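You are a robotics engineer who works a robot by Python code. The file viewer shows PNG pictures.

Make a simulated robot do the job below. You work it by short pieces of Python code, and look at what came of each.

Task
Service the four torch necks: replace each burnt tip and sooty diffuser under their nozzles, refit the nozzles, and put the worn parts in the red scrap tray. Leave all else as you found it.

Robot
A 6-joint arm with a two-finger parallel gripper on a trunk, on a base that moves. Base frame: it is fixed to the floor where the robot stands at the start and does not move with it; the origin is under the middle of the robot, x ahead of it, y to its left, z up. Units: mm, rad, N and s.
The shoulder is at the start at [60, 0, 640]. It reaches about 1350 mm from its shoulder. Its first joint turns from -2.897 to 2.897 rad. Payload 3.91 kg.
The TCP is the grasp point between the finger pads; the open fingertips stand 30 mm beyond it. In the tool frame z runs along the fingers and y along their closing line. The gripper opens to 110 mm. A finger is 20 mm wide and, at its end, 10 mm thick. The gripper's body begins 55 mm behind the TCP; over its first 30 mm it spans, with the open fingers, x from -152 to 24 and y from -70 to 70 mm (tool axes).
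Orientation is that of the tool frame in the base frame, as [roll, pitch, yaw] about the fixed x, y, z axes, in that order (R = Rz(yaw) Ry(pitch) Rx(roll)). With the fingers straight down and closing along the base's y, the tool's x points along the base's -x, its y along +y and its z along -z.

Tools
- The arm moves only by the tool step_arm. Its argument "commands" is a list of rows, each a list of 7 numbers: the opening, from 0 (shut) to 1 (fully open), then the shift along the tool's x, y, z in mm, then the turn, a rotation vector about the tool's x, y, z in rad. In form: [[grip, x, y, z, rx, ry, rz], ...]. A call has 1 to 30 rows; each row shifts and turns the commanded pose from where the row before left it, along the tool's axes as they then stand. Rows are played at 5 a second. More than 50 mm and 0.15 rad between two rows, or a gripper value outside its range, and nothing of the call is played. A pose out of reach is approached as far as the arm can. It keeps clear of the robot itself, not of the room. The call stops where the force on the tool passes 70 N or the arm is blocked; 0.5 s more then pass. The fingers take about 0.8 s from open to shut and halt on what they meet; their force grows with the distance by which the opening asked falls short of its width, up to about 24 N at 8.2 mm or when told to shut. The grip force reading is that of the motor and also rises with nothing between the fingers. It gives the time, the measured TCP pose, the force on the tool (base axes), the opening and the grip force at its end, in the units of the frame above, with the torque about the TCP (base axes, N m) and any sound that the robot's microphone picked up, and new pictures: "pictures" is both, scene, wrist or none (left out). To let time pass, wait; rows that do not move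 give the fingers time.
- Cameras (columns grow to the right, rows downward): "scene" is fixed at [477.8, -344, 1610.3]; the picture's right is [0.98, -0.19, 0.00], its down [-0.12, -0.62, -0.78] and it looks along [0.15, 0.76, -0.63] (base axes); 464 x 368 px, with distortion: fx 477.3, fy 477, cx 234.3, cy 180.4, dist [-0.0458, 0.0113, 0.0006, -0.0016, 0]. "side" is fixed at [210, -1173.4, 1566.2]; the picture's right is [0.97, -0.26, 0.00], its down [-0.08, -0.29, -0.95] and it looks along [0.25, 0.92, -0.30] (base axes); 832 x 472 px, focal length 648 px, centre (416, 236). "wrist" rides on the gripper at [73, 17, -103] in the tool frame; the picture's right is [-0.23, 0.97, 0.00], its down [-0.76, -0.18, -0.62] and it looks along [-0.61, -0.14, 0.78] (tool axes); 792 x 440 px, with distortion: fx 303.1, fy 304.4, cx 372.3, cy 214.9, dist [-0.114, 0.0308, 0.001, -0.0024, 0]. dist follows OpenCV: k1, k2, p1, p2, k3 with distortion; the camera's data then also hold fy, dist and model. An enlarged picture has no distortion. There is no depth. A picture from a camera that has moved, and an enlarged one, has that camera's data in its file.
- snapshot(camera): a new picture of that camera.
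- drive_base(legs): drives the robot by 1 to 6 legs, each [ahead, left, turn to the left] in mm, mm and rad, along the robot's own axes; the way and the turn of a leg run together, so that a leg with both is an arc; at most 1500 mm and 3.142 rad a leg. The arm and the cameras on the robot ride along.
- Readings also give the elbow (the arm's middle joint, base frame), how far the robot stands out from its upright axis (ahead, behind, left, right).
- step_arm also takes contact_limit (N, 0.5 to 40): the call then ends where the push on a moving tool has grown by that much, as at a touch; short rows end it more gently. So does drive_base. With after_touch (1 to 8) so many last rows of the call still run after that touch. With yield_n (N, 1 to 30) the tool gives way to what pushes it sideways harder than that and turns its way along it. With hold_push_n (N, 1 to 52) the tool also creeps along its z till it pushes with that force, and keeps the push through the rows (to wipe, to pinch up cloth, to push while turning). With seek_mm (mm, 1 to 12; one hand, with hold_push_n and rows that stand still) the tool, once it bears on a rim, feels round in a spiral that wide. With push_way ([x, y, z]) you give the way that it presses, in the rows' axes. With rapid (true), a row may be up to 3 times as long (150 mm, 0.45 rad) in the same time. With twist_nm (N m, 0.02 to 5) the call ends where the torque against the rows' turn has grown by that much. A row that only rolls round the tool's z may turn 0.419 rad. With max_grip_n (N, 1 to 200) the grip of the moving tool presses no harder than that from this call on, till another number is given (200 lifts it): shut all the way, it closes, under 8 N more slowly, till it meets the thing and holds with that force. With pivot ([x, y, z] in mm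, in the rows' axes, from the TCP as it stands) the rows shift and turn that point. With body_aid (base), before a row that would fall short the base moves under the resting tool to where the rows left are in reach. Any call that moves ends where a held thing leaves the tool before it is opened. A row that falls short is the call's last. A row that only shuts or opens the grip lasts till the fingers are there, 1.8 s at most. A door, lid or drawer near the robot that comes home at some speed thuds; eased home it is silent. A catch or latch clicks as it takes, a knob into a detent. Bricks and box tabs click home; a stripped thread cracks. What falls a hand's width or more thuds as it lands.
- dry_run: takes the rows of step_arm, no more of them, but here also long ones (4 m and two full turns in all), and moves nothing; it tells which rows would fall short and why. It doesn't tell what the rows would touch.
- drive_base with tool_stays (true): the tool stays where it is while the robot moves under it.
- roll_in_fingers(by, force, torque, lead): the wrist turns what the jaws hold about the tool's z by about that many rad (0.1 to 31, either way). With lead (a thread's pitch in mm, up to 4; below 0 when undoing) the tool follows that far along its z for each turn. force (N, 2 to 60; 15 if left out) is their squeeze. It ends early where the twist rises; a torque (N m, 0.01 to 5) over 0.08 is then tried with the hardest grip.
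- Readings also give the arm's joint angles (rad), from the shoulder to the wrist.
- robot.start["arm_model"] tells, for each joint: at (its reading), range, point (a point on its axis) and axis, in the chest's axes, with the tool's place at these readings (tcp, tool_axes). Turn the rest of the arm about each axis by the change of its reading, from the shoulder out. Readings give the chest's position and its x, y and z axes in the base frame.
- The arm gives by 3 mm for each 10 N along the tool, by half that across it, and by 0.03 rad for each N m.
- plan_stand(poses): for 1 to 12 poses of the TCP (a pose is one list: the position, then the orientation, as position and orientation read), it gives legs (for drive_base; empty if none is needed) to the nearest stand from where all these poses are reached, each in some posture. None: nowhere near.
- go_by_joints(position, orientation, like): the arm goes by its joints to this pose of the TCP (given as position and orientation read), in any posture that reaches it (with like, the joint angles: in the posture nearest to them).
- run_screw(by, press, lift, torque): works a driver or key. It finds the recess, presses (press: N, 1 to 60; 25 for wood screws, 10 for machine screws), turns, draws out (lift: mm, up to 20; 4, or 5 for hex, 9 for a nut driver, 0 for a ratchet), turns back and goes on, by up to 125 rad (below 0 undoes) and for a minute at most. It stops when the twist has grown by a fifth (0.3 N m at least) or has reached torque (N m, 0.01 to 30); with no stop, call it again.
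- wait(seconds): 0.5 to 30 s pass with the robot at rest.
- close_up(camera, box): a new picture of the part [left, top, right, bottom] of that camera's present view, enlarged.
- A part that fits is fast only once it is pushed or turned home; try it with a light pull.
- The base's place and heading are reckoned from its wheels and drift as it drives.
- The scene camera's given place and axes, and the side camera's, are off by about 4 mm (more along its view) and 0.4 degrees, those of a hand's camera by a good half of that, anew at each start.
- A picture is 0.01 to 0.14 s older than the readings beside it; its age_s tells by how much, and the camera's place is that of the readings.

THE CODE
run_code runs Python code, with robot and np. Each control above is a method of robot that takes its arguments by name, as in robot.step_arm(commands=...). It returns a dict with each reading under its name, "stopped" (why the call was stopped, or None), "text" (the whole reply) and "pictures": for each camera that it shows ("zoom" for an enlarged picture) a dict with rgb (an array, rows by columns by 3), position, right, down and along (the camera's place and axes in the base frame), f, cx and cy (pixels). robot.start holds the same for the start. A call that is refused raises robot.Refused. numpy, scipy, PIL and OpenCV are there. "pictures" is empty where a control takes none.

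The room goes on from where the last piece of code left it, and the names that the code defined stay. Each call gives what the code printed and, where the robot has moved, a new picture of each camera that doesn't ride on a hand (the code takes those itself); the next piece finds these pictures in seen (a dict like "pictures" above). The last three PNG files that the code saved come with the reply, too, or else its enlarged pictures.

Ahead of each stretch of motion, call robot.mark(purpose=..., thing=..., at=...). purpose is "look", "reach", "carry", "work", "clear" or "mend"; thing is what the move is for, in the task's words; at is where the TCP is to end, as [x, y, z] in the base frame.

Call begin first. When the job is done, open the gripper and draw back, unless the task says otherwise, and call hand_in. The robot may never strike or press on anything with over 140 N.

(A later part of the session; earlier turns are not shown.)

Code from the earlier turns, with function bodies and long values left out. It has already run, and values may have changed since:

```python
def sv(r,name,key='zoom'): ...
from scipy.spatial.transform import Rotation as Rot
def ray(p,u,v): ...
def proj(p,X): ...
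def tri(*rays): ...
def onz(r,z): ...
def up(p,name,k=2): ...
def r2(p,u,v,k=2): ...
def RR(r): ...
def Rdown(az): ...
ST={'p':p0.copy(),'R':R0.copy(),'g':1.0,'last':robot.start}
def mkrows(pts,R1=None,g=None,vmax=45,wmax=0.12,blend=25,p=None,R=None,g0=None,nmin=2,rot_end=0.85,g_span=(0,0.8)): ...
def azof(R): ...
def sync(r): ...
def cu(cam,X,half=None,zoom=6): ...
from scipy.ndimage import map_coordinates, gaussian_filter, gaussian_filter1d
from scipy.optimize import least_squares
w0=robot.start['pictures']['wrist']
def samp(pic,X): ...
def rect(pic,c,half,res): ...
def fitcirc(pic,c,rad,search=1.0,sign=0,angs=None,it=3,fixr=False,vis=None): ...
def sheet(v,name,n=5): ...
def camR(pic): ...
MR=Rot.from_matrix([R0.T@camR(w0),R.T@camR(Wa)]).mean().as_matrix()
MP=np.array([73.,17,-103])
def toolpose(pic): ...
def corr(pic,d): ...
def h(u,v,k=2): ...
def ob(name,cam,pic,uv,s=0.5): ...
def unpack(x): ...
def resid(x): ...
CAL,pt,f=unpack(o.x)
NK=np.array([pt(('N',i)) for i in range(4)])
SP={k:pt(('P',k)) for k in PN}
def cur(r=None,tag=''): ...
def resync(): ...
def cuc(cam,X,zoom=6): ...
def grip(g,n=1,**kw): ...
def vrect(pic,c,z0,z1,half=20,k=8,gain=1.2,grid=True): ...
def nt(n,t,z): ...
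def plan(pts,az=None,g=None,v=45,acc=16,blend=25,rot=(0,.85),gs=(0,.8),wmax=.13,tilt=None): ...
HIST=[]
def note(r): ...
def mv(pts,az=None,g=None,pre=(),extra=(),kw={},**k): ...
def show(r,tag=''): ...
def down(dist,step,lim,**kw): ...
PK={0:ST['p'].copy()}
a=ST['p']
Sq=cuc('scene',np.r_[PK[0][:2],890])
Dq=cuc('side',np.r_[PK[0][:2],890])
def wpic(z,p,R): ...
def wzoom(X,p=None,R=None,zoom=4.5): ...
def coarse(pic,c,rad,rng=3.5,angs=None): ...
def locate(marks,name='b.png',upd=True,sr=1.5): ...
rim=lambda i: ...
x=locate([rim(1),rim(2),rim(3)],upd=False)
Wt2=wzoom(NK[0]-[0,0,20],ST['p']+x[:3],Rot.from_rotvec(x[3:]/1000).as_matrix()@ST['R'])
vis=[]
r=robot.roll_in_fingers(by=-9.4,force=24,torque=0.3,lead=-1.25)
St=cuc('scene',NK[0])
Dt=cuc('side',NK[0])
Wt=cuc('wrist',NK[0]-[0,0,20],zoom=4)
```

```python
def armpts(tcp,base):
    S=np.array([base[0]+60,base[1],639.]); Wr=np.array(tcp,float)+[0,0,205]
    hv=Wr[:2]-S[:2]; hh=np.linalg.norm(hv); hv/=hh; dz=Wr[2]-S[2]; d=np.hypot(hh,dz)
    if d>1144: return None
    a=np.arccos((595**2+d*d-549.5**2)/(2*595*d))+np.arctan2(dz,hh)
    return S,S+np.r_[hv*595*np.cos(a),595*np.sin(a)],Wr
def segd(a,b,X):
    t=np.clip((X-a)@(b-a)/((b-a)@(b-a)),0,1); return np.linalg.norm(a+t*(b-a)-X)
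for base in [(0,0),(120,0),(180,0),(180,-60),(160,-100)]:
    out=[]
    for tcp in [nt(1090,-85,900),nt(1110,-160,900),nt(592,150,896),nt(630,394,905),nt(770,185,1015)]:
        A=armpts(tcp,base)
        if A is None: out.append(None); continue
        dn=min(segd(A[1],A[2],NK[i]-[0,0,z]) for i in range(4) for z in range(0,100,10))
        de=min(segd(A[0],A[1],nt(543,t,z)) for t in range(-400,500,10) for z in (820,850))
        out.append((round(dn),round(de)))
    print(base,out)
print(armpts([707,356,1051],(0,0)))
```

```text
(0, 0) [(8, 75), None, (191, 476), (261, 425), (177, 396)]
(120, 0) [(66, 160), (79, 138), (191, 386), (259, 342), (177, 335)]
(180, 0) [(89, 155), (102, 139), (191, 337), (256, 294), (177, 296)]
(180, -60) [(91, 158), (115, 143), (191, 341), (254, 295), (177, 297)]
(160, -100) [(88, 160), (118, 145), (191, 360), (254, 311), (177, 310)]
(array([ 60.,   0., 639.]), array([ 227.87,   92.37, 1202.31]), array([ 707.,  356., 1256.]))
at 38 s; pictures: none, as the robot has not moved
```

```python
ST['p']=np.array([707.15,357.3,1051.5]); ST['R']=Rdown(172.95); ST['g']=0.0
robot.mark(purpose='carry',thing='burnt tip of torch neck 1',at=list(map(float,nt(1105,-85,903))))
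r=mv([(707.15,357.3,1066),(707.15,357.3,1110)],v=[10,30],blend=3)
r=robot.drive_base(legs=[[190,-40,0]]); print(r['text'])
ST['p']=np.array(r['position']); ST['R']=RR(r); note(r)
Wt=robot.snapshot(camera='wrist')['pictures']['wrist']; up(Wt,'a.png',1)
Dt=cuc('side',ST['p']+[0,0,-20]); St=cuc('scene',ST['p']+[0,0,-20])
sheet([vrect(Dt,ST['p'],1050,1130),vrect(St,ST['p'],1050,1130)],'c.png')
```

```text
[5] t 39.0 pos [ 707.3  357.  1109.9] az 172.95 tilt [-4.4   5.17] err [ 0.15 -0.3  -0.1 ] F [0.5, 0.2, 0.7] T [-0.01, 0.0, 0.04] w 9.3 gf 24.3 stop None
   cmd [ 707.15  357.3  1110.  ] cam-dev [ 1.24 -0.39  0.69] az 173.04 tilt [-5.95  2.77]
t: 40.6
position: [888.7, 318.1, 1112.5]
orientation: [-3.137, 0.002, -0.123]
ft_force: [-0.1, -0.1, -0.1]
wrist_torque: [0.01, -0.02, 0.0]
gripper_width: 9.3
grip_force: 23.4
joint angles: [-0.504, 0.258, 0.0, 1.178, 0.003, 1.702, -2.515]
elbow: [414.9, 53.9, 1203.6]
robot x, y, heading: [181.2, -37.6, -0.001]
stands out: [804.0, 305.0, 426.0, 305.0]
chest position: [246.1, -39.5, 638.8]
chest axes: [[1.0, 0.0, -0.0032], [0.0, 1.0, -0.0017], [0.0032, 0.0017, 1.0]]
   cmd [ 888.7  318.1 1112.5] cam-dev [ 0.23 -1.1   0.49] az 173.02 tilt [-1.77  2.48]
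at 41 s; pictures: scene, side, a.png, c.png
```

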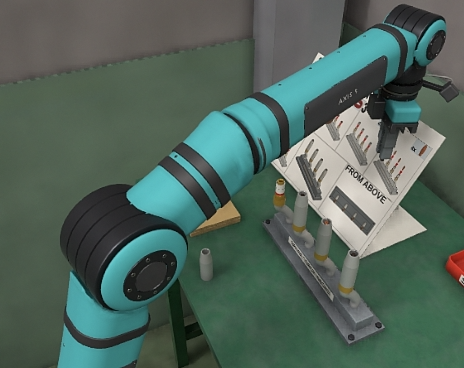

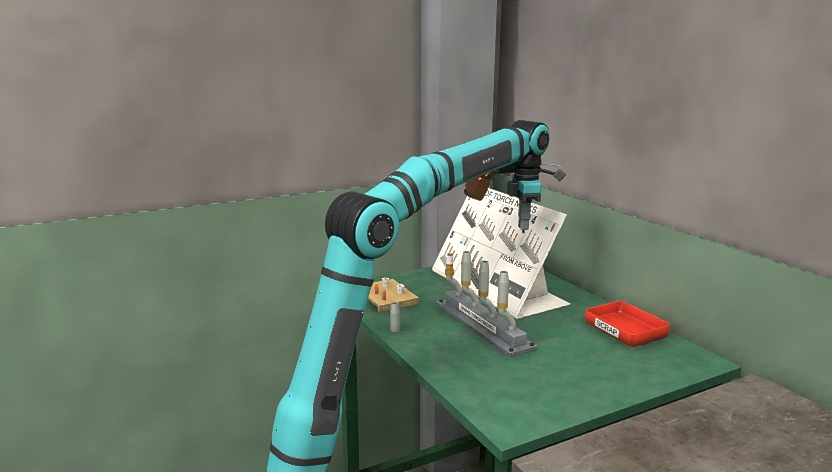

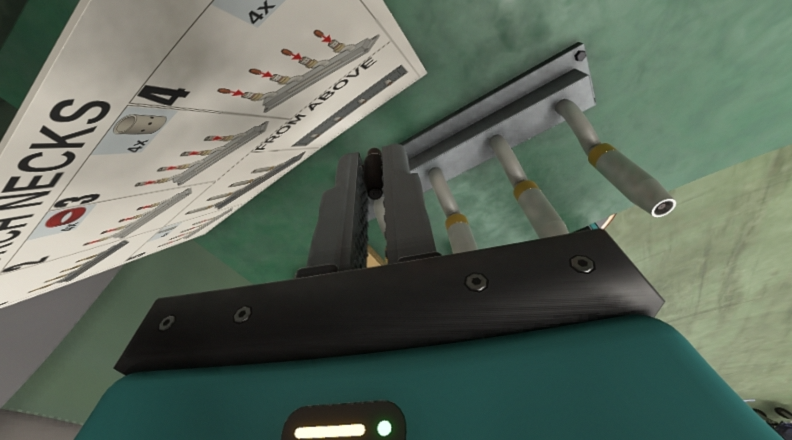

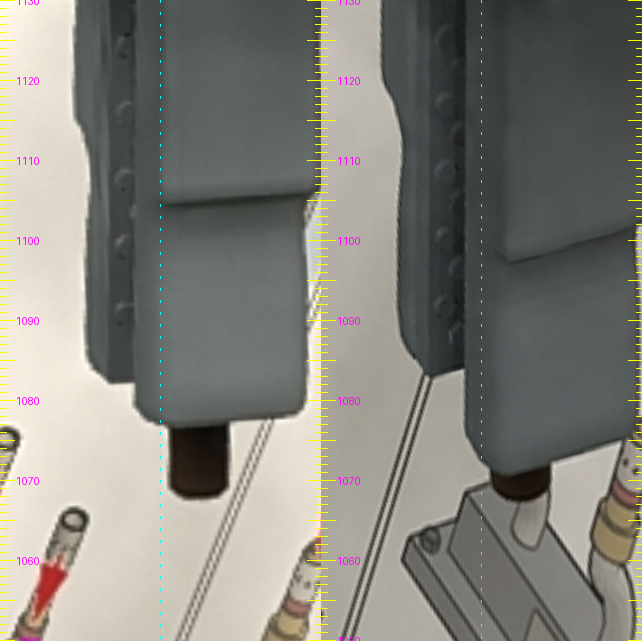

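```python
BASE=(186,-38)
ST['p']=np.array([894.2,318.5,1111.3]); ST['R']=Rot.from_rotvec(np.array([3,3,0])/1000).as_matrix()@Rdown(173.0); print(ST['R'][:,2]*1000)
r=mv([nt(1088,-100,1105),nt(1088,-100,925),nt(1088,-100,903)],az=160,v=[45,40,15],blend=[70,5],rot=(0,.5),kw=dict(pictures='wrist'))
up(r['pictures']['wrist'],'a.png',1)
Dt=cuc('side',nt(1090,-100,900),zoom=4); up(Dt,'b.png',1)
```

```text
[  -3.      3.   -999.99]
[14] t 43.8 pos [1076.6  151.5  901.1] az 159.95 tilt [-0.55 -1.5 ] err [-5.22 -1.48 -1.9 ] F [0.0, -0.4, -0.2] T [0.0, -0.02, -0.01] w 9.3 gf 23.6 stop None
   cmd [1081.82  152.98  903.  ] cam-dev [-3.48 -1.25 -0.92] az 160.14 tilt [-0.75 -1.62]
at 44 s; pictures: scene, side, a.png, b.png
```

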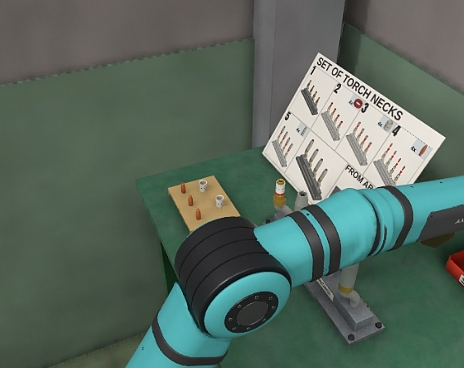

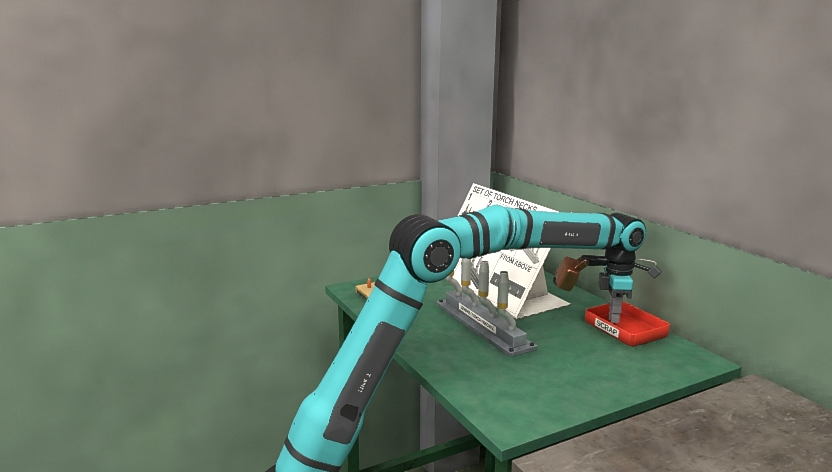

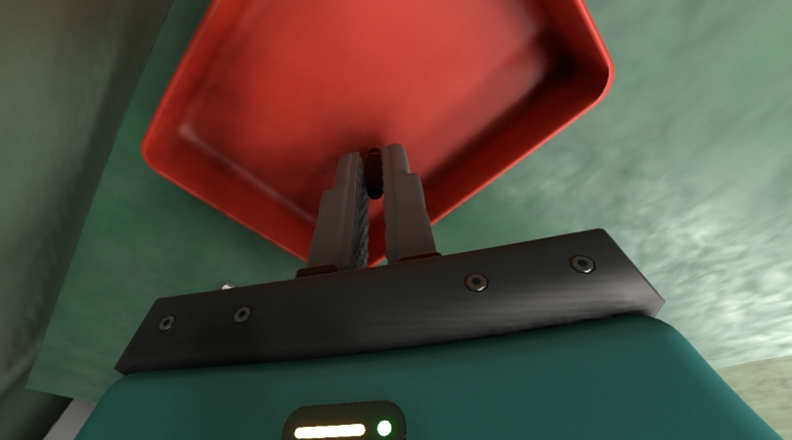

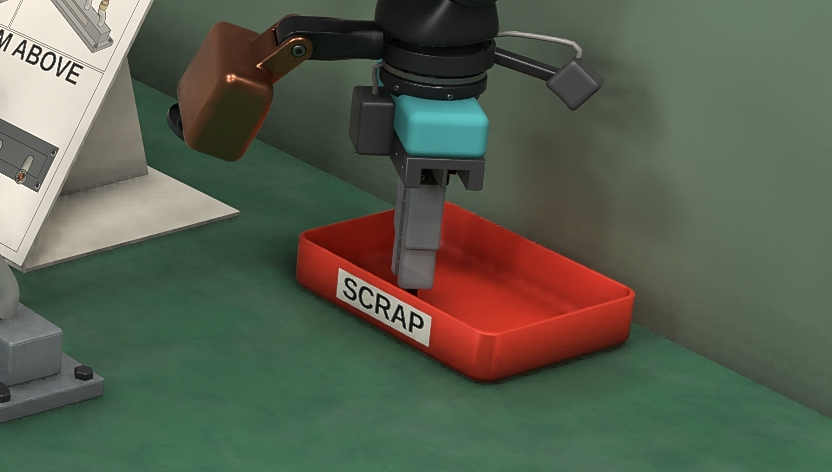

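```python
robot.mark(purpose='clear',thing='burnt tip in the scrap tray',at=list(map(float,nt(1088,-100,1000))))
r=grip(24/110)
robot.mark(purpose='reach',thing='new tip',at=[545.4,431,902.7])
T=SP['tipC']
r=mv([nt(1088,-100,1115),nt(700,230,1115),(T[0],T[1],1060),(T[0],T[1],938)],az=40,v=[45,47,47,40],blend=[90,40,60],rot=(.17,.88),wmax=.14,kw=dict(pictures='wrist'))
up(r['pictures']['wrist'],'a.png',1)
Dt=cuc('side',nt(1100,-120,880),zoom=6); up(Dt,'b.png',1)
Wt=wzoom(T-[0,0,10],zoom=4); up(Wt,'c.png',1)
```

```text
grip t 44.4 pos [1077.7  152.3  901.5] az 159.95 tilt [-0.55 -1.5 ] err [-4.12 -0.68 -1.5 ] F [-0.3, -0.6, 0.8] T [-0.02, -0.01, -0.02] w 23.6 gf 0.0 stop None
    ['mean force: [0.2, -0.14, 0.12]']
[24] t 49.7 pos [540.5 428.6 938. ] az 40.03 tilt [ 0.26 -1.86] err [-4.85 -2.4   0.  ] F [0.3, -0.9, -0.6] T [-0.02, -0.01, 0.03] w 23.6 gf 0.0 stop None
   cmd [545.35 431.   938.  ] cam-dev [-4.17 -2.44  1.34] az 40.06 tilt [ 1.63 -2.04]
at 50 s; pictures: scene, side, a.png, b.png, c.png
```

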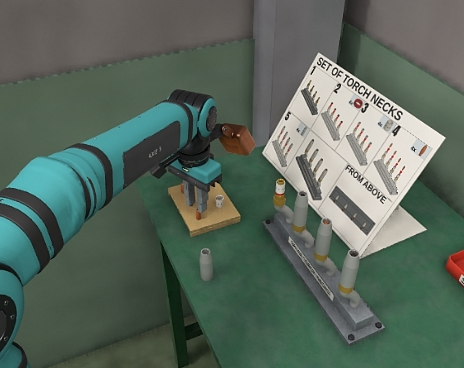

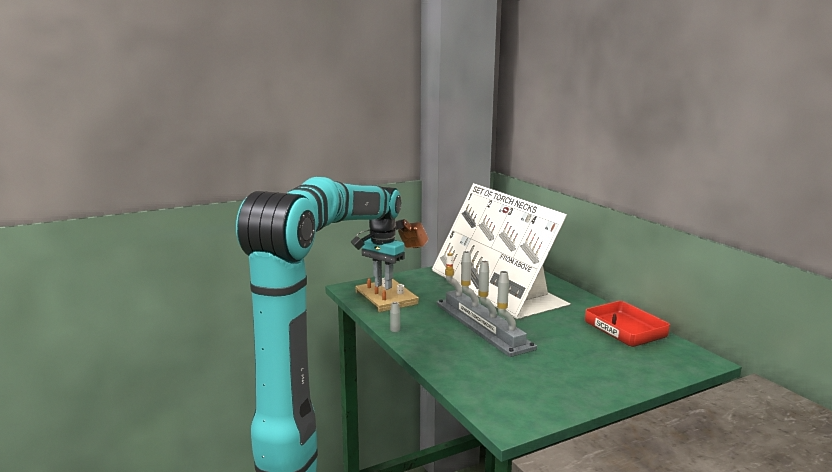

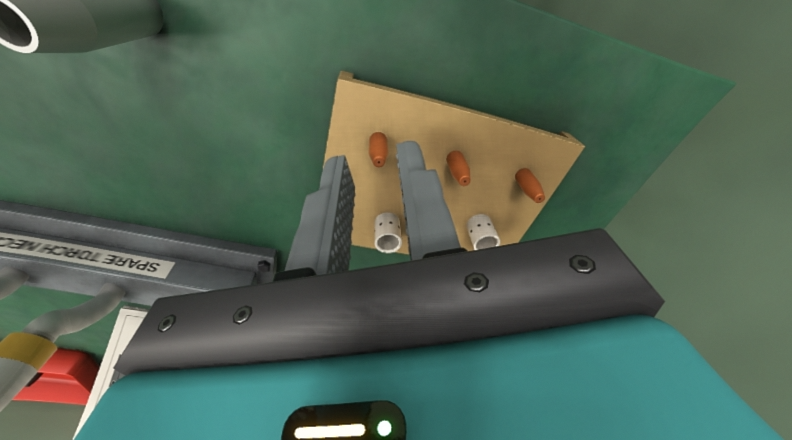

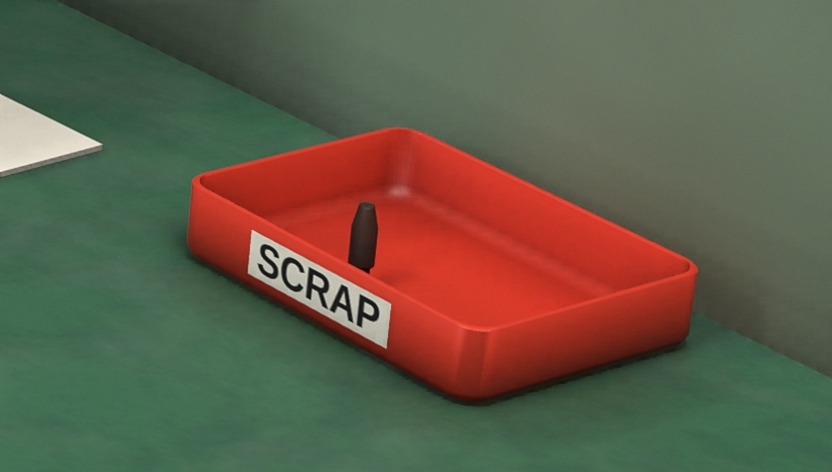

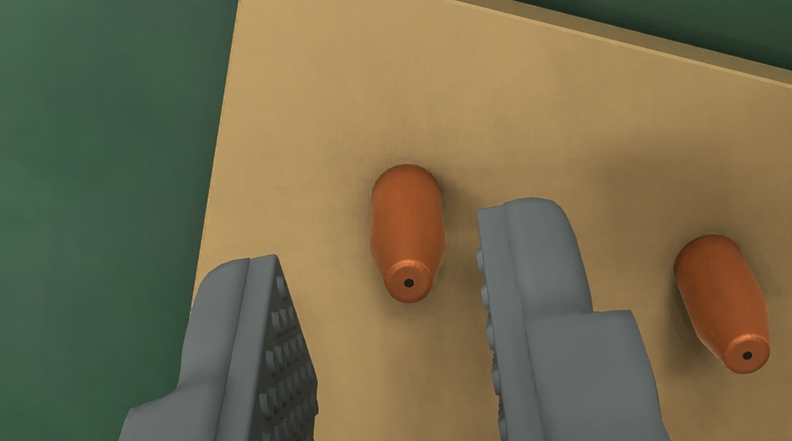

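```python
def hole(pic,c,rng=3.5):
    res=.05; half=rng+1.5; I=rect(pic,np.array(c,float),half,res)[...,0]; I=np.log(I+10)
    S=gaussian_filter(I,.4/res)-gaussian_filter(I,1.0/res); m=int(1.5/res); S=S[m:-m,m:-m]
    i,j=np.unravel_index(S.argmin(),S.shape); return np.array(c,float)+[(j+m)*res-half,half-(i+m)*res,0]
def locate(marks,name='b.png',sr=(1.5,1.5,2),x0=(0,0,0),sp=3):
    p,R=ST['p']+np.array(x0),ST['R'].copy(); obs=[];vis=[]
    for X,rad,angs in marks:
        z=wzoom(X,p,R)
        c=hole(z,X) if rad<1 else coarse(z,X,rad,angs=angs)
        c,rr,res=fitcirc(z,c,rad,search=.3 if rad<1 else .5,angs=angs,vis=vis); obs.append((z,proj(z,c)[0],X)); print('  mark',c-X,'r %.2f res %.3f'%(rr,res))
    def f(x):
        Rn=Rot.from_rotvec(x[3:]/1000).as_matrix()@R
        return np.r_[np.concatenate([(proj(wpic(z,p+x[:3],Rn),X)[0]-uv)/1.0 for z,uv,X in obs]),x[3:]/np.array(sr),x[:3]/sp]
    o=least_squares(f,np.zeros(6)); sg=np.sqrt(np.diag(np.linalg.inv(o.jac.T@o.jac)))
    x=o.x.copy(); x[:3]+=x0
    print('  pose offset',x,'sig',sg,'cost %.1f'%(2*o.cost))
    pn=ST['p']+x[:3]; Rn=Rot.from_rotvec(x[3:]/1000).as_matrix()@R; seenat=[]
    for z,uv,X in obs: seenat.append(onz(ray(wpic(z,pn,Rn),*uv),X[2]))
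    print('  resid',np.array([s-X for s,(_,_,X) in zip(seenat,obs)])[:,:2].round(2).tolist())
    if name: sheet(vis,name)
    return pn,Rn,seenat
sp=lambda k:(SP[k],.65 if k[0]=='t' else 9.15,None)
pn,Rn,sa=locate([sp('tipC'),sp('tipB'),sp('tipA'),sp('difB')],sr=(2,2,6))
```

```text
mark [2.09 3.55 0.  ] r 0.67 res 0.016
  mark [2.13 3.24 0.  ] r 0.67 res 0.021
  mark [2.11 3.19 0.  ] r 0.67 res 0.020
  mark [1.81 3.42 0.  ] r 9.14 res 0.020
  pose offset [-2.39 -3.66  0.59 -0.29 -0.22 -0.82] sig [0.19 0.15 0.29 1.84 1.76 1.75] cost 2.8
  resid [[0.0, 0.04], [0.03, -0.08], [-0.01, 0.06], [-0.04, -0.01]]
at 50 s; pictures: b.png
```

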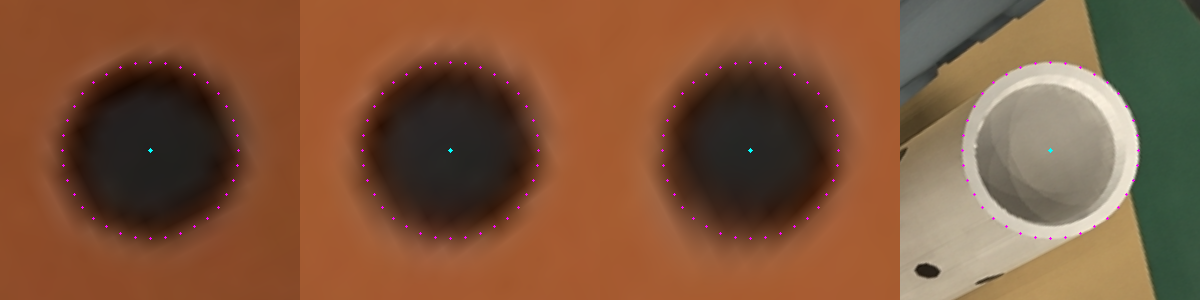

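```python
ST['p']=pn
r=mv([(T[0],T[1],926),(T[0],T[1],902.7)],v=[12,15],blend=4,g=20/110)
z=wzoom(T); c=hole(z,T); print('tip vs tool',ST['R'].T@(fitcirc(z,c,.65,search=.3)[0]-ST['p']))
r=grip(0.0)
z=wzoom(T); c=hole(z,T); print('tip vs tool',ST['R'].T@(fitcirc(z,c,.65,search=.3)[0]-ST['p']))
robot.mark(purpose='carry',thing='new tip',at=[707.2,357.3,1064])
r=mv([(T[0],T[1],918)],v=5,kw=dict(contact_limit=8))
Wt=wzoom(ST['p']-[0,0,25],zoom=5); up(Wt,'a.png',1)
Dt=cuc('side',T); St=cuc('scene',T)
sheet([vrect(Dt,T,860,930),vrect(St,T,860,930)],'c.png')
```

```text
[4] t 50.8 pos [543.7 433.4 901.7] az 40.03 tilt [-0.51 -2.51] err [-1.65  2.4  -1.  ] F [1.4, 0.5, 0.0] T [0.01, 0.0, 0.0] w 19.4 gf 0.0 stop None
   cmd [545.35 431.   902.7 ] cam-dev [-0.5   1.49 -1.04] az 40.09 tilt [ 0.55 -2.17]
tip vs tool [0.25 0.1  5.61]
grip t 51.3 pos [543.3 433.2 901.7] az 39.91 tilt [1.4  4.56] err [-2.05  2.2  -1.  ] F [-0.7, -0.2, 0.7] T [-0.01, 0.0, 0.01] w 9.5 gf 23.9 stop None
    ['mean force: [0.21, 0.34, 0.6]']
tip vs tool [ 0.11 -0.04  5.61]
[4] t 52.6 pos [543.7 433.1 918.5] az 39.91 tilt [2.17 5.2 ] err [-1.65  2.1   0.5 ] F [0.0, -0.2, -0.2] T [0.02, 0.04, -0.02] w 9.5 gf 23.7 stop None
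   cmd [545.35 431.   918.  ] cam-dev [-2.15  2.52 -0.32] az 40.06 tilt [-0.1   5.36]
at 53 s; pictures: scene, side, a.png, c.png
```

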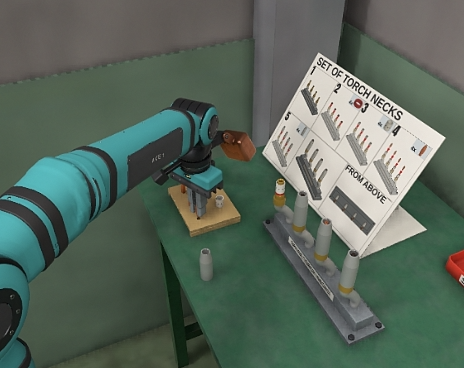

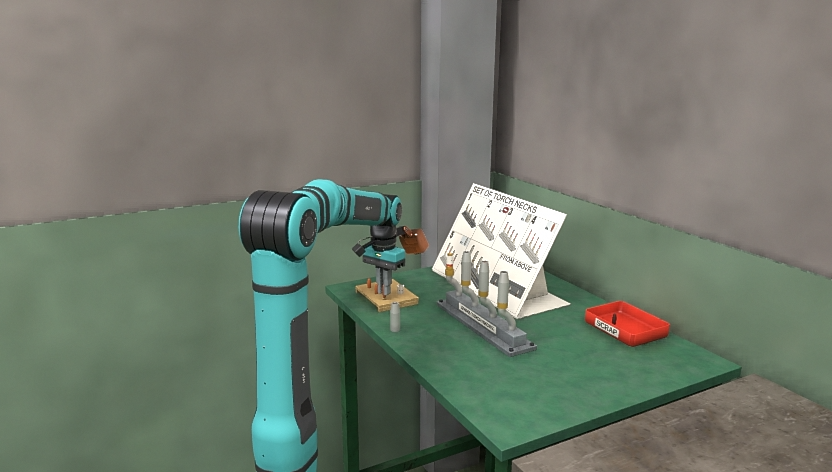

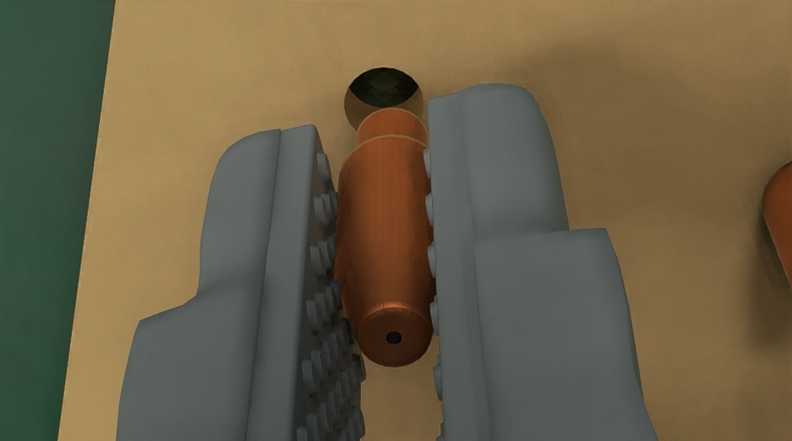

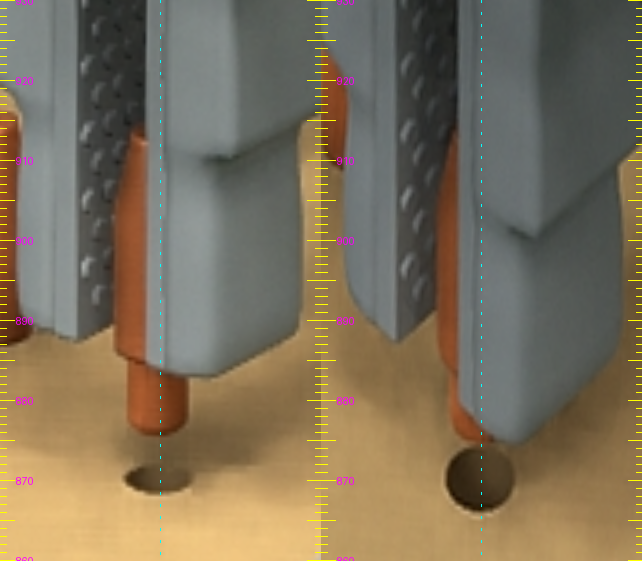

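```python
H=np.array([[707.15,357.3]]+[list(NK[i,:2]) for i in (1,2,3)])
r=mv([(T[0],T[1],1085),(*H[0],1085),(*H[0],1063)],v=[45,45,15],blend=[90,18])
pn,Rn,sa=locate([rim(1),rim(2)],sr=(2,2,2),x0=(0,0,0))
Wt=wzoom(np.r_[H[0],1018],pn,Rn,zoom=6); up(Wt,'a.png',1)
Dt=cuc('side',np.r_[H[0],1020]); St=cuc('scene',np.r_[H[0],1020])
sheet([vrect(Dt,H[0],995,1050,k=12,half=16),vrect(St,H[0],995,1050,k=12,half=16)],'c.png')
```

```text
[11] t 55.3 pos [ 704.8  361.  1062.5] az 39.91 tilt [1.4  4.56] err [-2.35  3.7  -0.5 ] F [-0.1, -0.9, 0.3] T [-0.01, 0.02, 0.02] w 9.5 gf 24.2 stop None
   cmd [ 707.15  357.3  1063.  ] cam-dev [-1.74  2.67 -0.86] az 40.11 tilt [-0.67  5.31]
  mark [ 0.31 -2.87  0.  ] r 9.11 res 0.018
  mark [ 0.95 -4.17  0.  ] r 9.09 res 0.027
  pose offset [ 1.05  2.17 -1.77  1.1   0.25 -1.52] sig [0.33 0.16 0.43 1.84 1.99 1.53] cost 2.6
  resid [[-0.08, 0.01], [0.08, -0.03]]
at 55 s; pictures: scene, side, b.png, a.png, c.png
```

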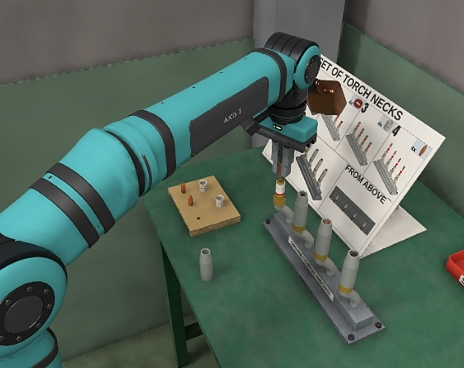

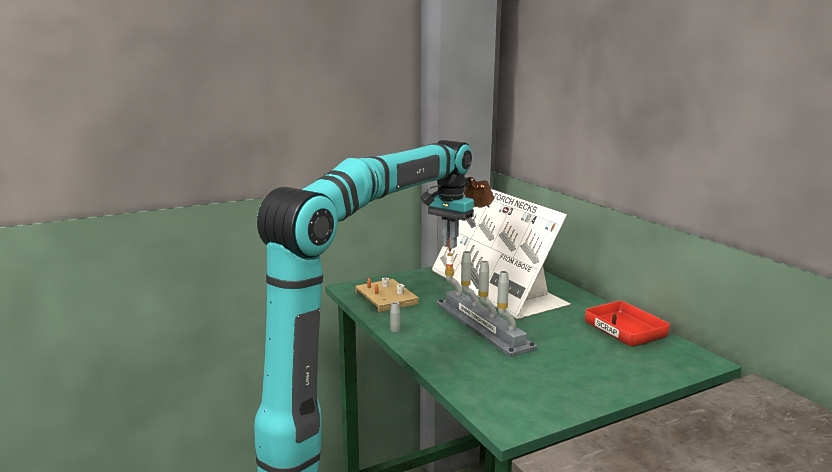

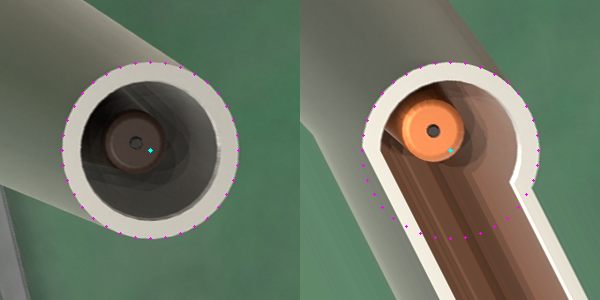

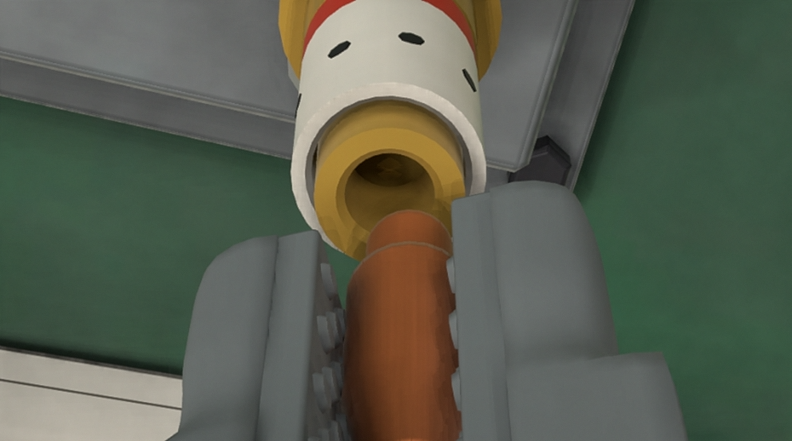

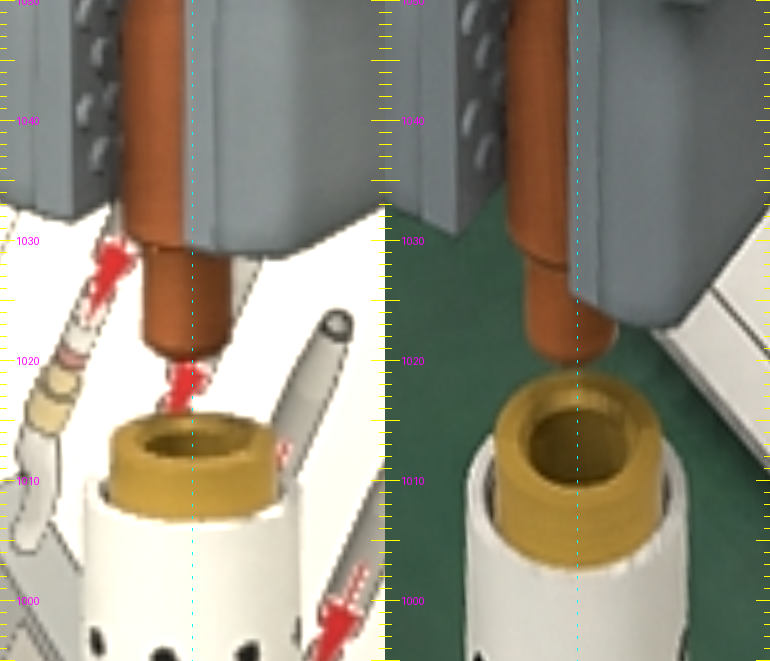

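```python
def near(az,w): return np.arange(az-13+180-w,az-13+180+w,3)
def neckmarks(i,az,dif=True):
    m=[(np.r_[H[i],969],12.5,near(az,80))]
    if dif: m.append((np.r_[H[i],1009.2],9.2,near(az,110)))
    return m
pn,Rn,sa=locate([rim(1),(np.r_[H[0],1009.2],9.2,near(40,110)),(np.r_[H[0],1013.6],7.0,near(40,120))],sr=(2,2,2),x0=(0.5,2.3,-1.3))
z=wzoom(np.r_[H[0],1018],pn,Rn,zoom=6); vis=[]
for dz,rad in((-32.3,5.3),(-41,3.8)):
    c=fitcirc(z,pn+[0,0,dz],rad,search=.4,angs=near(30,55),fixr=True,vis=vis); print(dz,c[0]-pn,c[1:])
z=wzoom(pn-[0,0,5],pn,Rn); c=hole(z,pn-[0,0,5.2]); print('top',fitcirc(z,c,.65,search=.3,vis=vis)[0]-pn)
sheet(vis,'a.png')
```

```text
mark [-0.11 -0.08  0.  ] r 9.01 res 0.019
  mark [0.47 0.26 0.  ] r 9.12 res 0.052
  mark [-2.45 -1.43  0.  ] r 7.64 res 0.013
  pose offset [ 1.12  2.56 -0.69  3.07 -0.05 -6.  ] sig [0.16 0.11 0.22 1.82 1.97 1.52] cost 339.0
  resid [[0.28, -0.0], [1.34, 0.81], [-1.59, -0.88]]
-32.3 [ -0.32  -0.43 -32.3 ] (5.3, np.float64(0.05742361059306145))
-41 [ -0.58  -0.28 -41.  ] (3.8, np.float64(0.0158898239967308))
top [-0.39 -0.24 -5.2 ]
at 55 s; pictures: b.png, a.png
```

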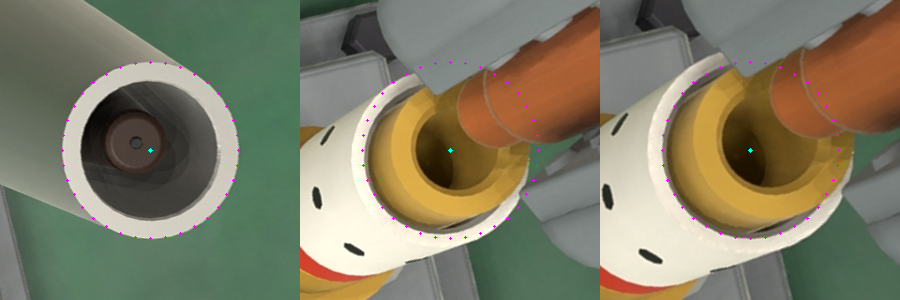

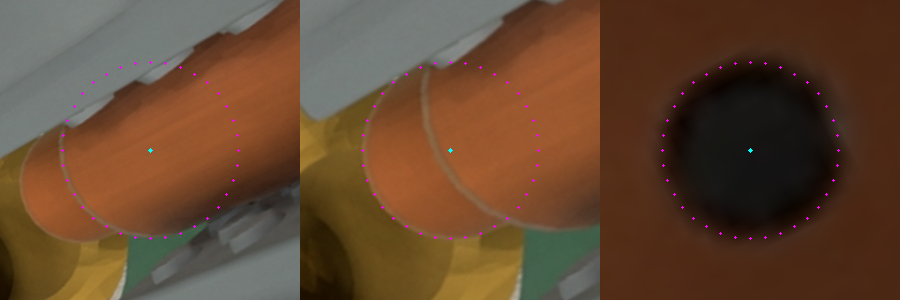

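```python
ST['p']=ST['p']+[0.25,2.3,-1.2]
robot.mark(purpose='carry',thing='new tip into torch neck 1',at=[707.2,357.3,1047])
r=mv([(*H[0],1058),(*H[0],1044.5)],v=[4,2.5],blend=1.5,kw=dict(contact_limit=4))
Dt=cuc('side',np.r_[H[0],1020]); St=cuc('scene',np.r_[H[0],1020])
sheet([vrect(Dt,H[0],995,1050,k=12,half=16),vrect(St,H[0],995,1050,k=12,half=16)],'c.png')
Wt=wzoom(np.r_[H[0],1018],zoom=6); up(Wt,'a.png',1)
```

```text
[7] t 56.8 pos [ 704.8  356.5 1055.4] az 39.91 tilt [2.17 5.2 ] err [-2.35 -0.8  10.9 ] F [0.9, 2.0, 1.3] T [0.08, -0.01, 0.0] w 9.5 gf 23.5 stop stopped in row 5: the force on the tool changed by as much as was asked; the commanded pose now lies on the row's line, as far along as the tool got
    ["stopped in row 5: the force on the tool changed by as much as was asked; the commanded pose now lies on the row's line, as far along as the tool got"]
   cmd [ 707.15  357.3  1044.5 ] cam-dev [-2.46 -0.7   9.86] az 40.07 tilt [-0.14  5.05]
at 57 s; pictures: scene, side, c.png, a.png
```

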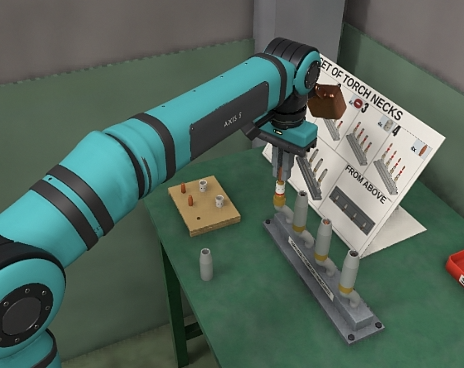

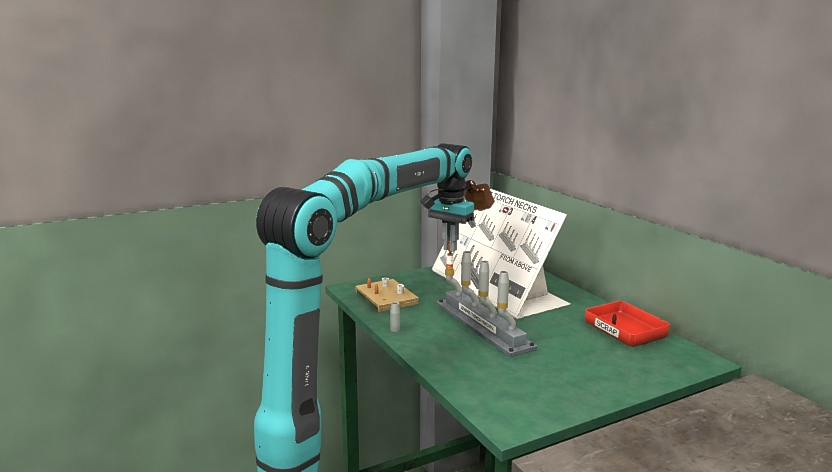

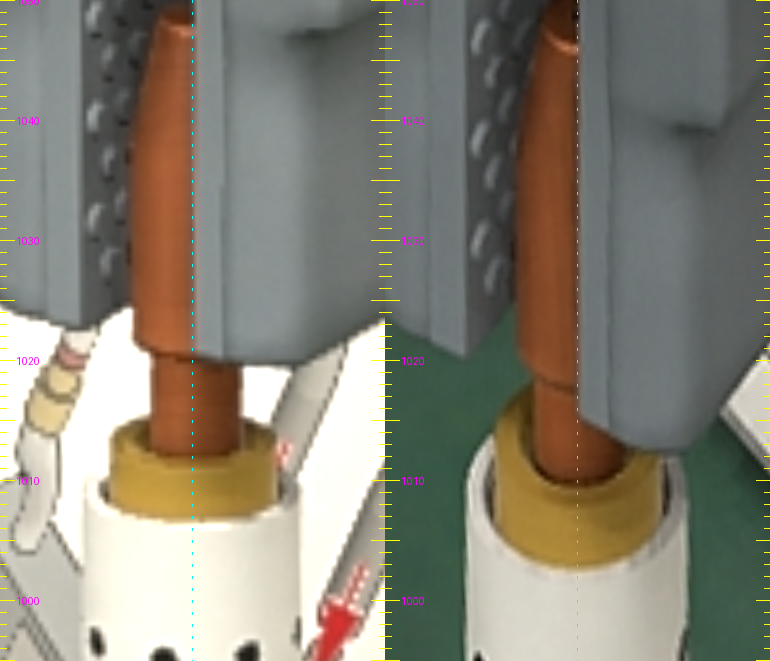

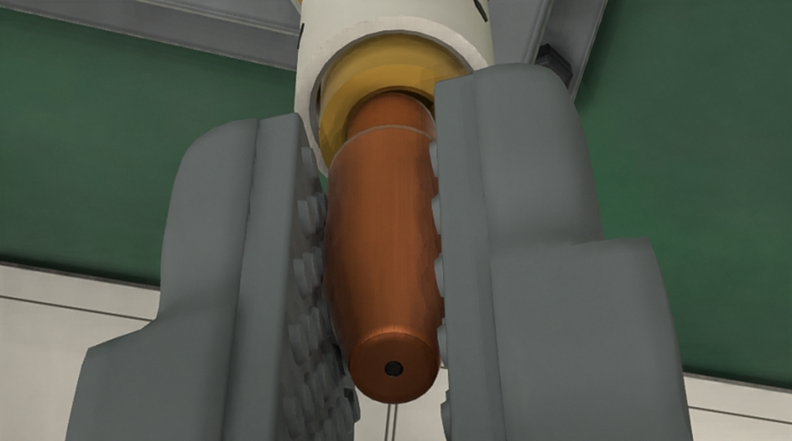

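```python
ST['p']=np.r_[H[0],1054.0]
pn,Rn,sa=locate([rim(1),(np.r_[H[0],1009.2],9.2,near(40,80)),(np.r_[H[0],969],12.5,near(40,80))],sr=(2,2,2),x0=(0,-0.5,0))
print(pn)
for hh in HIST[-8:]: print(hh['cmd'],hh['rd']-hh['cmd'],hh['cam']-hh['cmd'],hh['q'])
```

```text
mark [-0.21 -0.16  0.  ] r 9.04 res 0.018
  mark [ 0.42 -0.21  0.  ] r 9.06 res 0.040
  mark [-0.45 -0.39  0.  ] r 12.50 res 0.027
  pose offset [-0.24 -0.23  0.22 -0.39 -2.42  1.47] sig [0.17 0.11 0.21 1.65 1.79 1.58] cost 19.1
  resid [[-0.08, 0.02], [0.39, 0.09], [-0.4, -0.12]]
[ 706.91  357.07 1054.22]
[ 707.15  357.3  1110.  ] [ 0.15 -0.3  -0.1 ] [ 1.24 -0.39  0.69] [-0.503, 0.26, 0.0, 1.176, 0.005, 1.702, -2.517]
[ 888.7  318.1 1112.5] [0. 0. 0.] [ 0.23 -1.1   0.49] [-0.504, 0.258, 0.0, 1.178, 0.003, 1.702, -2.515]
[1081.82  152.98  903.  ] [-5.22 -1.48 -1.9 ] [-3.48 -1.25 -0.92] [-0.227, 0.454, 0.0, 1.276, 0.0, 1.405, -2.567]
[545.35 431.   938.  ] [-4.85 -2.4   0.  ] [-4.17 -2.44  1.34] [-1.009, -0.061, 0.0, 1.88, -0.003, 1.323, 0.312]
[545.35 431.   902.7 ] [-1.65  2.4  -1.  ] [-0.5   1.49 -1.04] [-1.009, -0.04, 0.0, 1.925, -0.003, 1.257, 0.311]
[545.35 431.   918.  ] [-1.65  2.1   0.5 ] [-2.15  2.52 -0.32] [-1.009, -0.047, 0.0, 1.902, 0.0, 1.279, 0.309]
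[ 707.15  357.3  1063.  ] [-2.35  3.7  -0.5 ] [-1.74  2.67 -0.86] [-0.716, 0.019, 0.0, 1.566, 0.002, 1.548, 0.016]
[ 707.15  357.3  1044.5 ] [-2.35 -0.8  10.9 ] [-2.46 -0.7   9.86] [-0.712, 0.016, 0.0, 1.587, 0.002, 1.532, 0.012]
at 57 s; pictures: b.png
```

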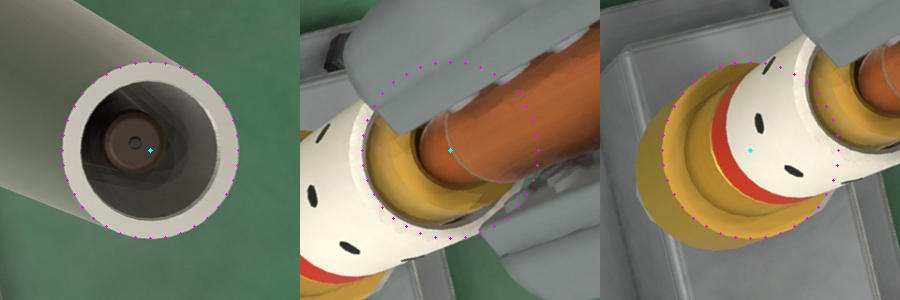

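```python
ST['p']=np.r_[H[0]+[-0.3,-0.55],1054.2]
r=mv([(*H[0],1053.8),(*H[0],1045)],v=[2,2.5],blend=.3,kw=dict(contact_limit=6))
Dt=cuc('side',np.r_[H[0],1020]); St=cuc('scene',np.r_[H[0],1020])
sheet([vrect(Dt,H[0],995,1050,k=12,half=16),vrect(St,H[0],995,1050,k=12,half=16)],'c.png')
```

```text
[4] t 57.9 pos [ 705.   358.1 1045.8] az 39.91 tilt [0.12 6.09] err [-2.15  0.8   0.8 ] F [-1.2, 1.2, 1.4] T [0.06, 0.05, 0.01] w 9.5 gf 24.1 stop None
   cmd [ 707.15  357.3  1045.  ] cam-dev [-1.38 -0.6   0.21] az 40.06 tilt [-0.48  4.24]
at 58 s; pictures: scene, side, c.png
```

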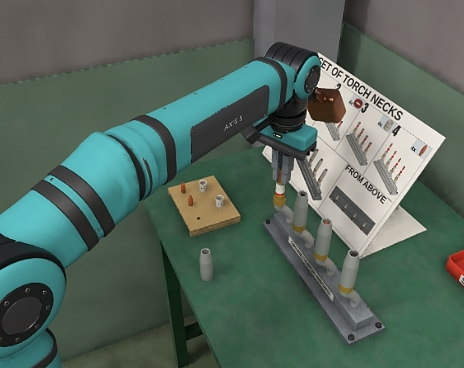

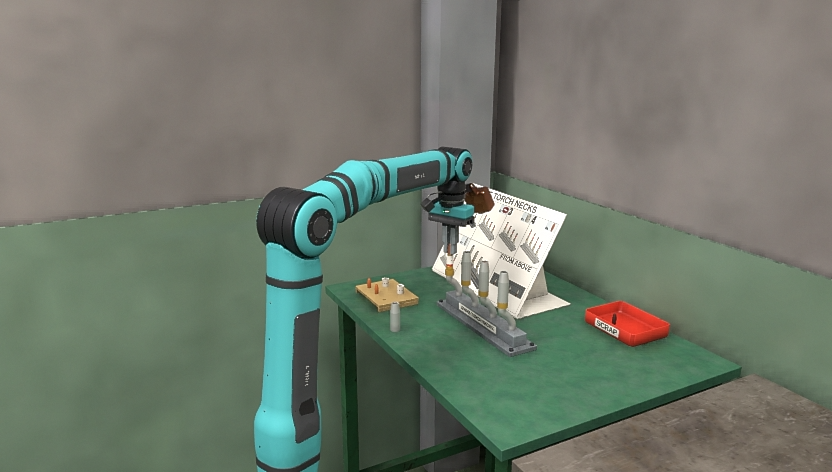

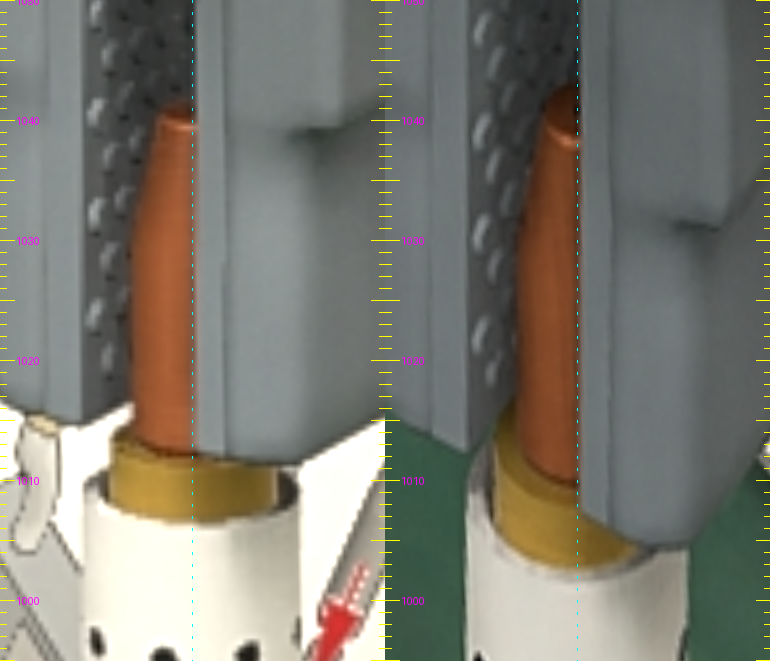

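```python
robot.mark(purpose='work',thing='new tip of torch neck 1',at=[707.2,357.3,1045])
r=robot.roll_in_fingers(by=9.4,force=24,torque=0.15,lead=0.5); print(r['text'])
Dt=cuc('side',np.r_[H[0],1020]); St=cuc('scene',np.r_[H[0],1020])
sheet([vrect(Dt,H[0],995,1050,k=12,half=16),vrect(St,H[0],995,1050,k=12,half=16)],'c.png')
```

```text
t: 92.5
position: [703.5, 358.1, 1045.1]
orientation: [3.132, 0.008, -2.42]
ft_force: [-0.5, 0.8, 0.2]
mean force: [0.0, 0.34, 0.02]
wrist_torque: [-0.02, -0.02, 0.03]
gripper_width: 17.0
grip_force: 0.0
joint angles: [-0.71, 0.014, 0.0, 1.604, 0.009, 1.515, -0.01]
elbow: [283.9, -7.2, 1232.4]
robot x, y, heading: [181.1, -37.7, -0.001]
stands out: [670.0, 305.0, 508.0, 305.0]
chest position: [247.7, -39.2, 639.7]
chest axes: [[1.0, 0.0, -0.0026], [0.0, 1.0, -0.0014], [0.0026, 0.0014, 1.0]]
fingers rolled: 9.407
strokes: 5
at 93 s; pictures: scene, side, c.png
```

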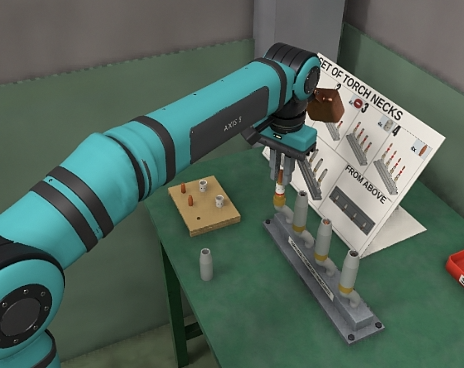

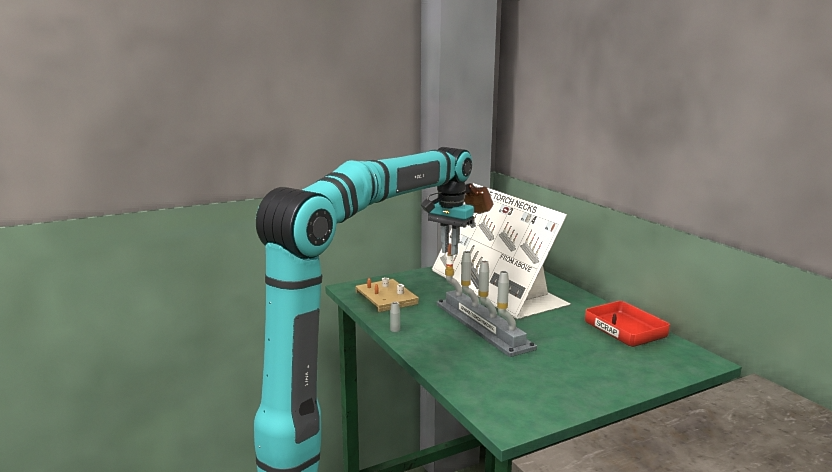

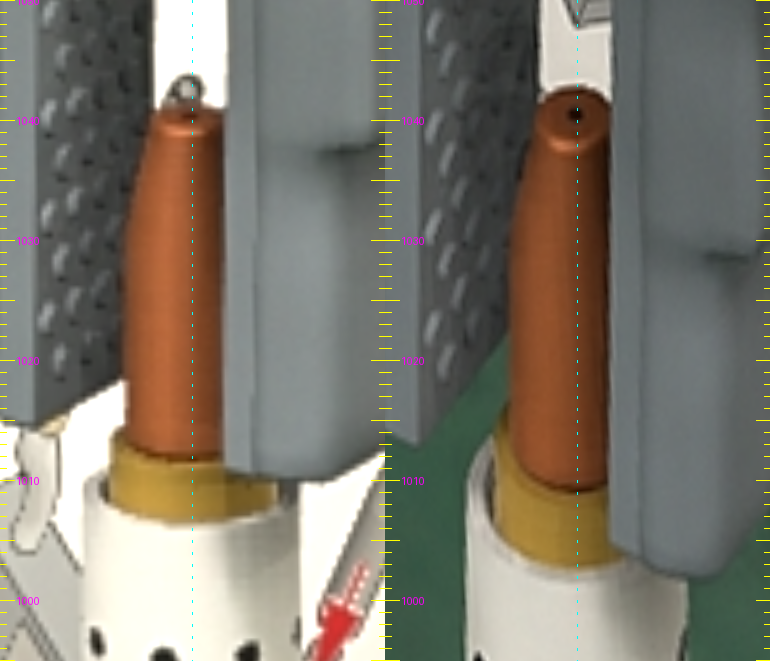

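```python
ST['p']=np.r_[H[0],1044.3]; ST['R']=Rdown(41.2); ST['g']=17/110
r=grip(0.0)
r=robot.step_arm(commands=[[0,0,0,0,0,0,.06]]*6+[[0,0,0,0,0,0,0]]*2,twist_nm=0.12); show(r); print(r['joint angles'])
```

```text
grip t 93.1 pos [ 705.2  357.1 1045.8] az 41.17 tilt [-1.14 10.42] err [-1.95 -0.2   1.5 ] F [0.5, -0.1, 1.1] T [-0.02, 0.0, 0.02] w 9.7 gf 24.0 stop None
    ['mean force: [0.1, -0.03, 0.3]']
 t 94.8 pos [ 705.   356.9 1045.8] az 20.20 tilt [-0.1  17.64] err [-2.15 -0.4   1.5 ] F [-0.1, -0.1, 1.0] T [-0.02, -0.03, 0.01] w 9.6 gf 23.9 stop None
    ['mean force: [-0.09, 0.11, 1.44]']
[-0.709, 0.014, 0.0, 1.604, 0.012, 1.511, 0.354]
at 95 s; pictures: scene, side
```

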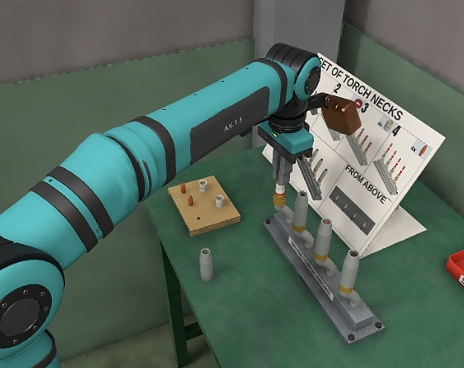

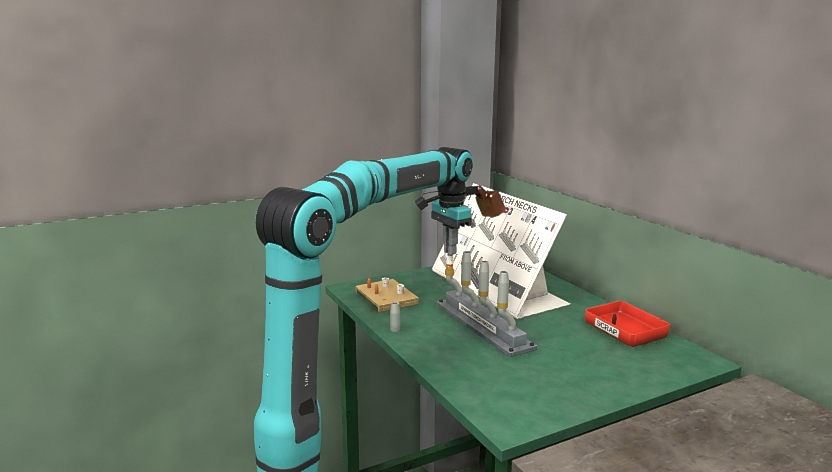

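```python
ST['R']=Rdown(20.4)
note(r)
Wa_=wzoom(np.r_[H[0],1030],zoom=6); up(Wa_,'a.png',2)
r=robot.step_arm(commands=[[0,0,0,-.7,0,0,0]]*4,contact_limit=6); show(r); note(r)
Wb_=wzoom(np.r_[H[0],1030],zoom=6); up(Wb_,'b.png',2)
Dt=cuc('side',np.r_[H[0],1020]); St=cuc('scene',np.r_[H[0],1020])
sheet([vrect(Dt,H[0],995,1050,k=12,half=16),vrect(St,H[0],995,1050,k=12,half=16)],'c.png')
```

```text
cmd [ 707.15  357.3  1044.3 ] cam-dev [-2.38  0.14  1.37] az 20.28 tilt [-2.9  18.24]
 t 95.9 pos [ 704.5  356.7 1047.1] az 20.20 tilt [ 1.78 18.33] err [-2.65 -0.6   2.8 ] F [1.5, 1.0, -0.8] T [0.05, -0.02, -0.01] w 9.6 gf 24.0 stop None
   cmd [ 707.15  357.3  1044.3 ] cam-dev [-1.9 -0.5  3. ] az 20.35 tilt [-1.07 17.07]
at 96 s; pictures: scene, side, a.png, b.png, c.png
```

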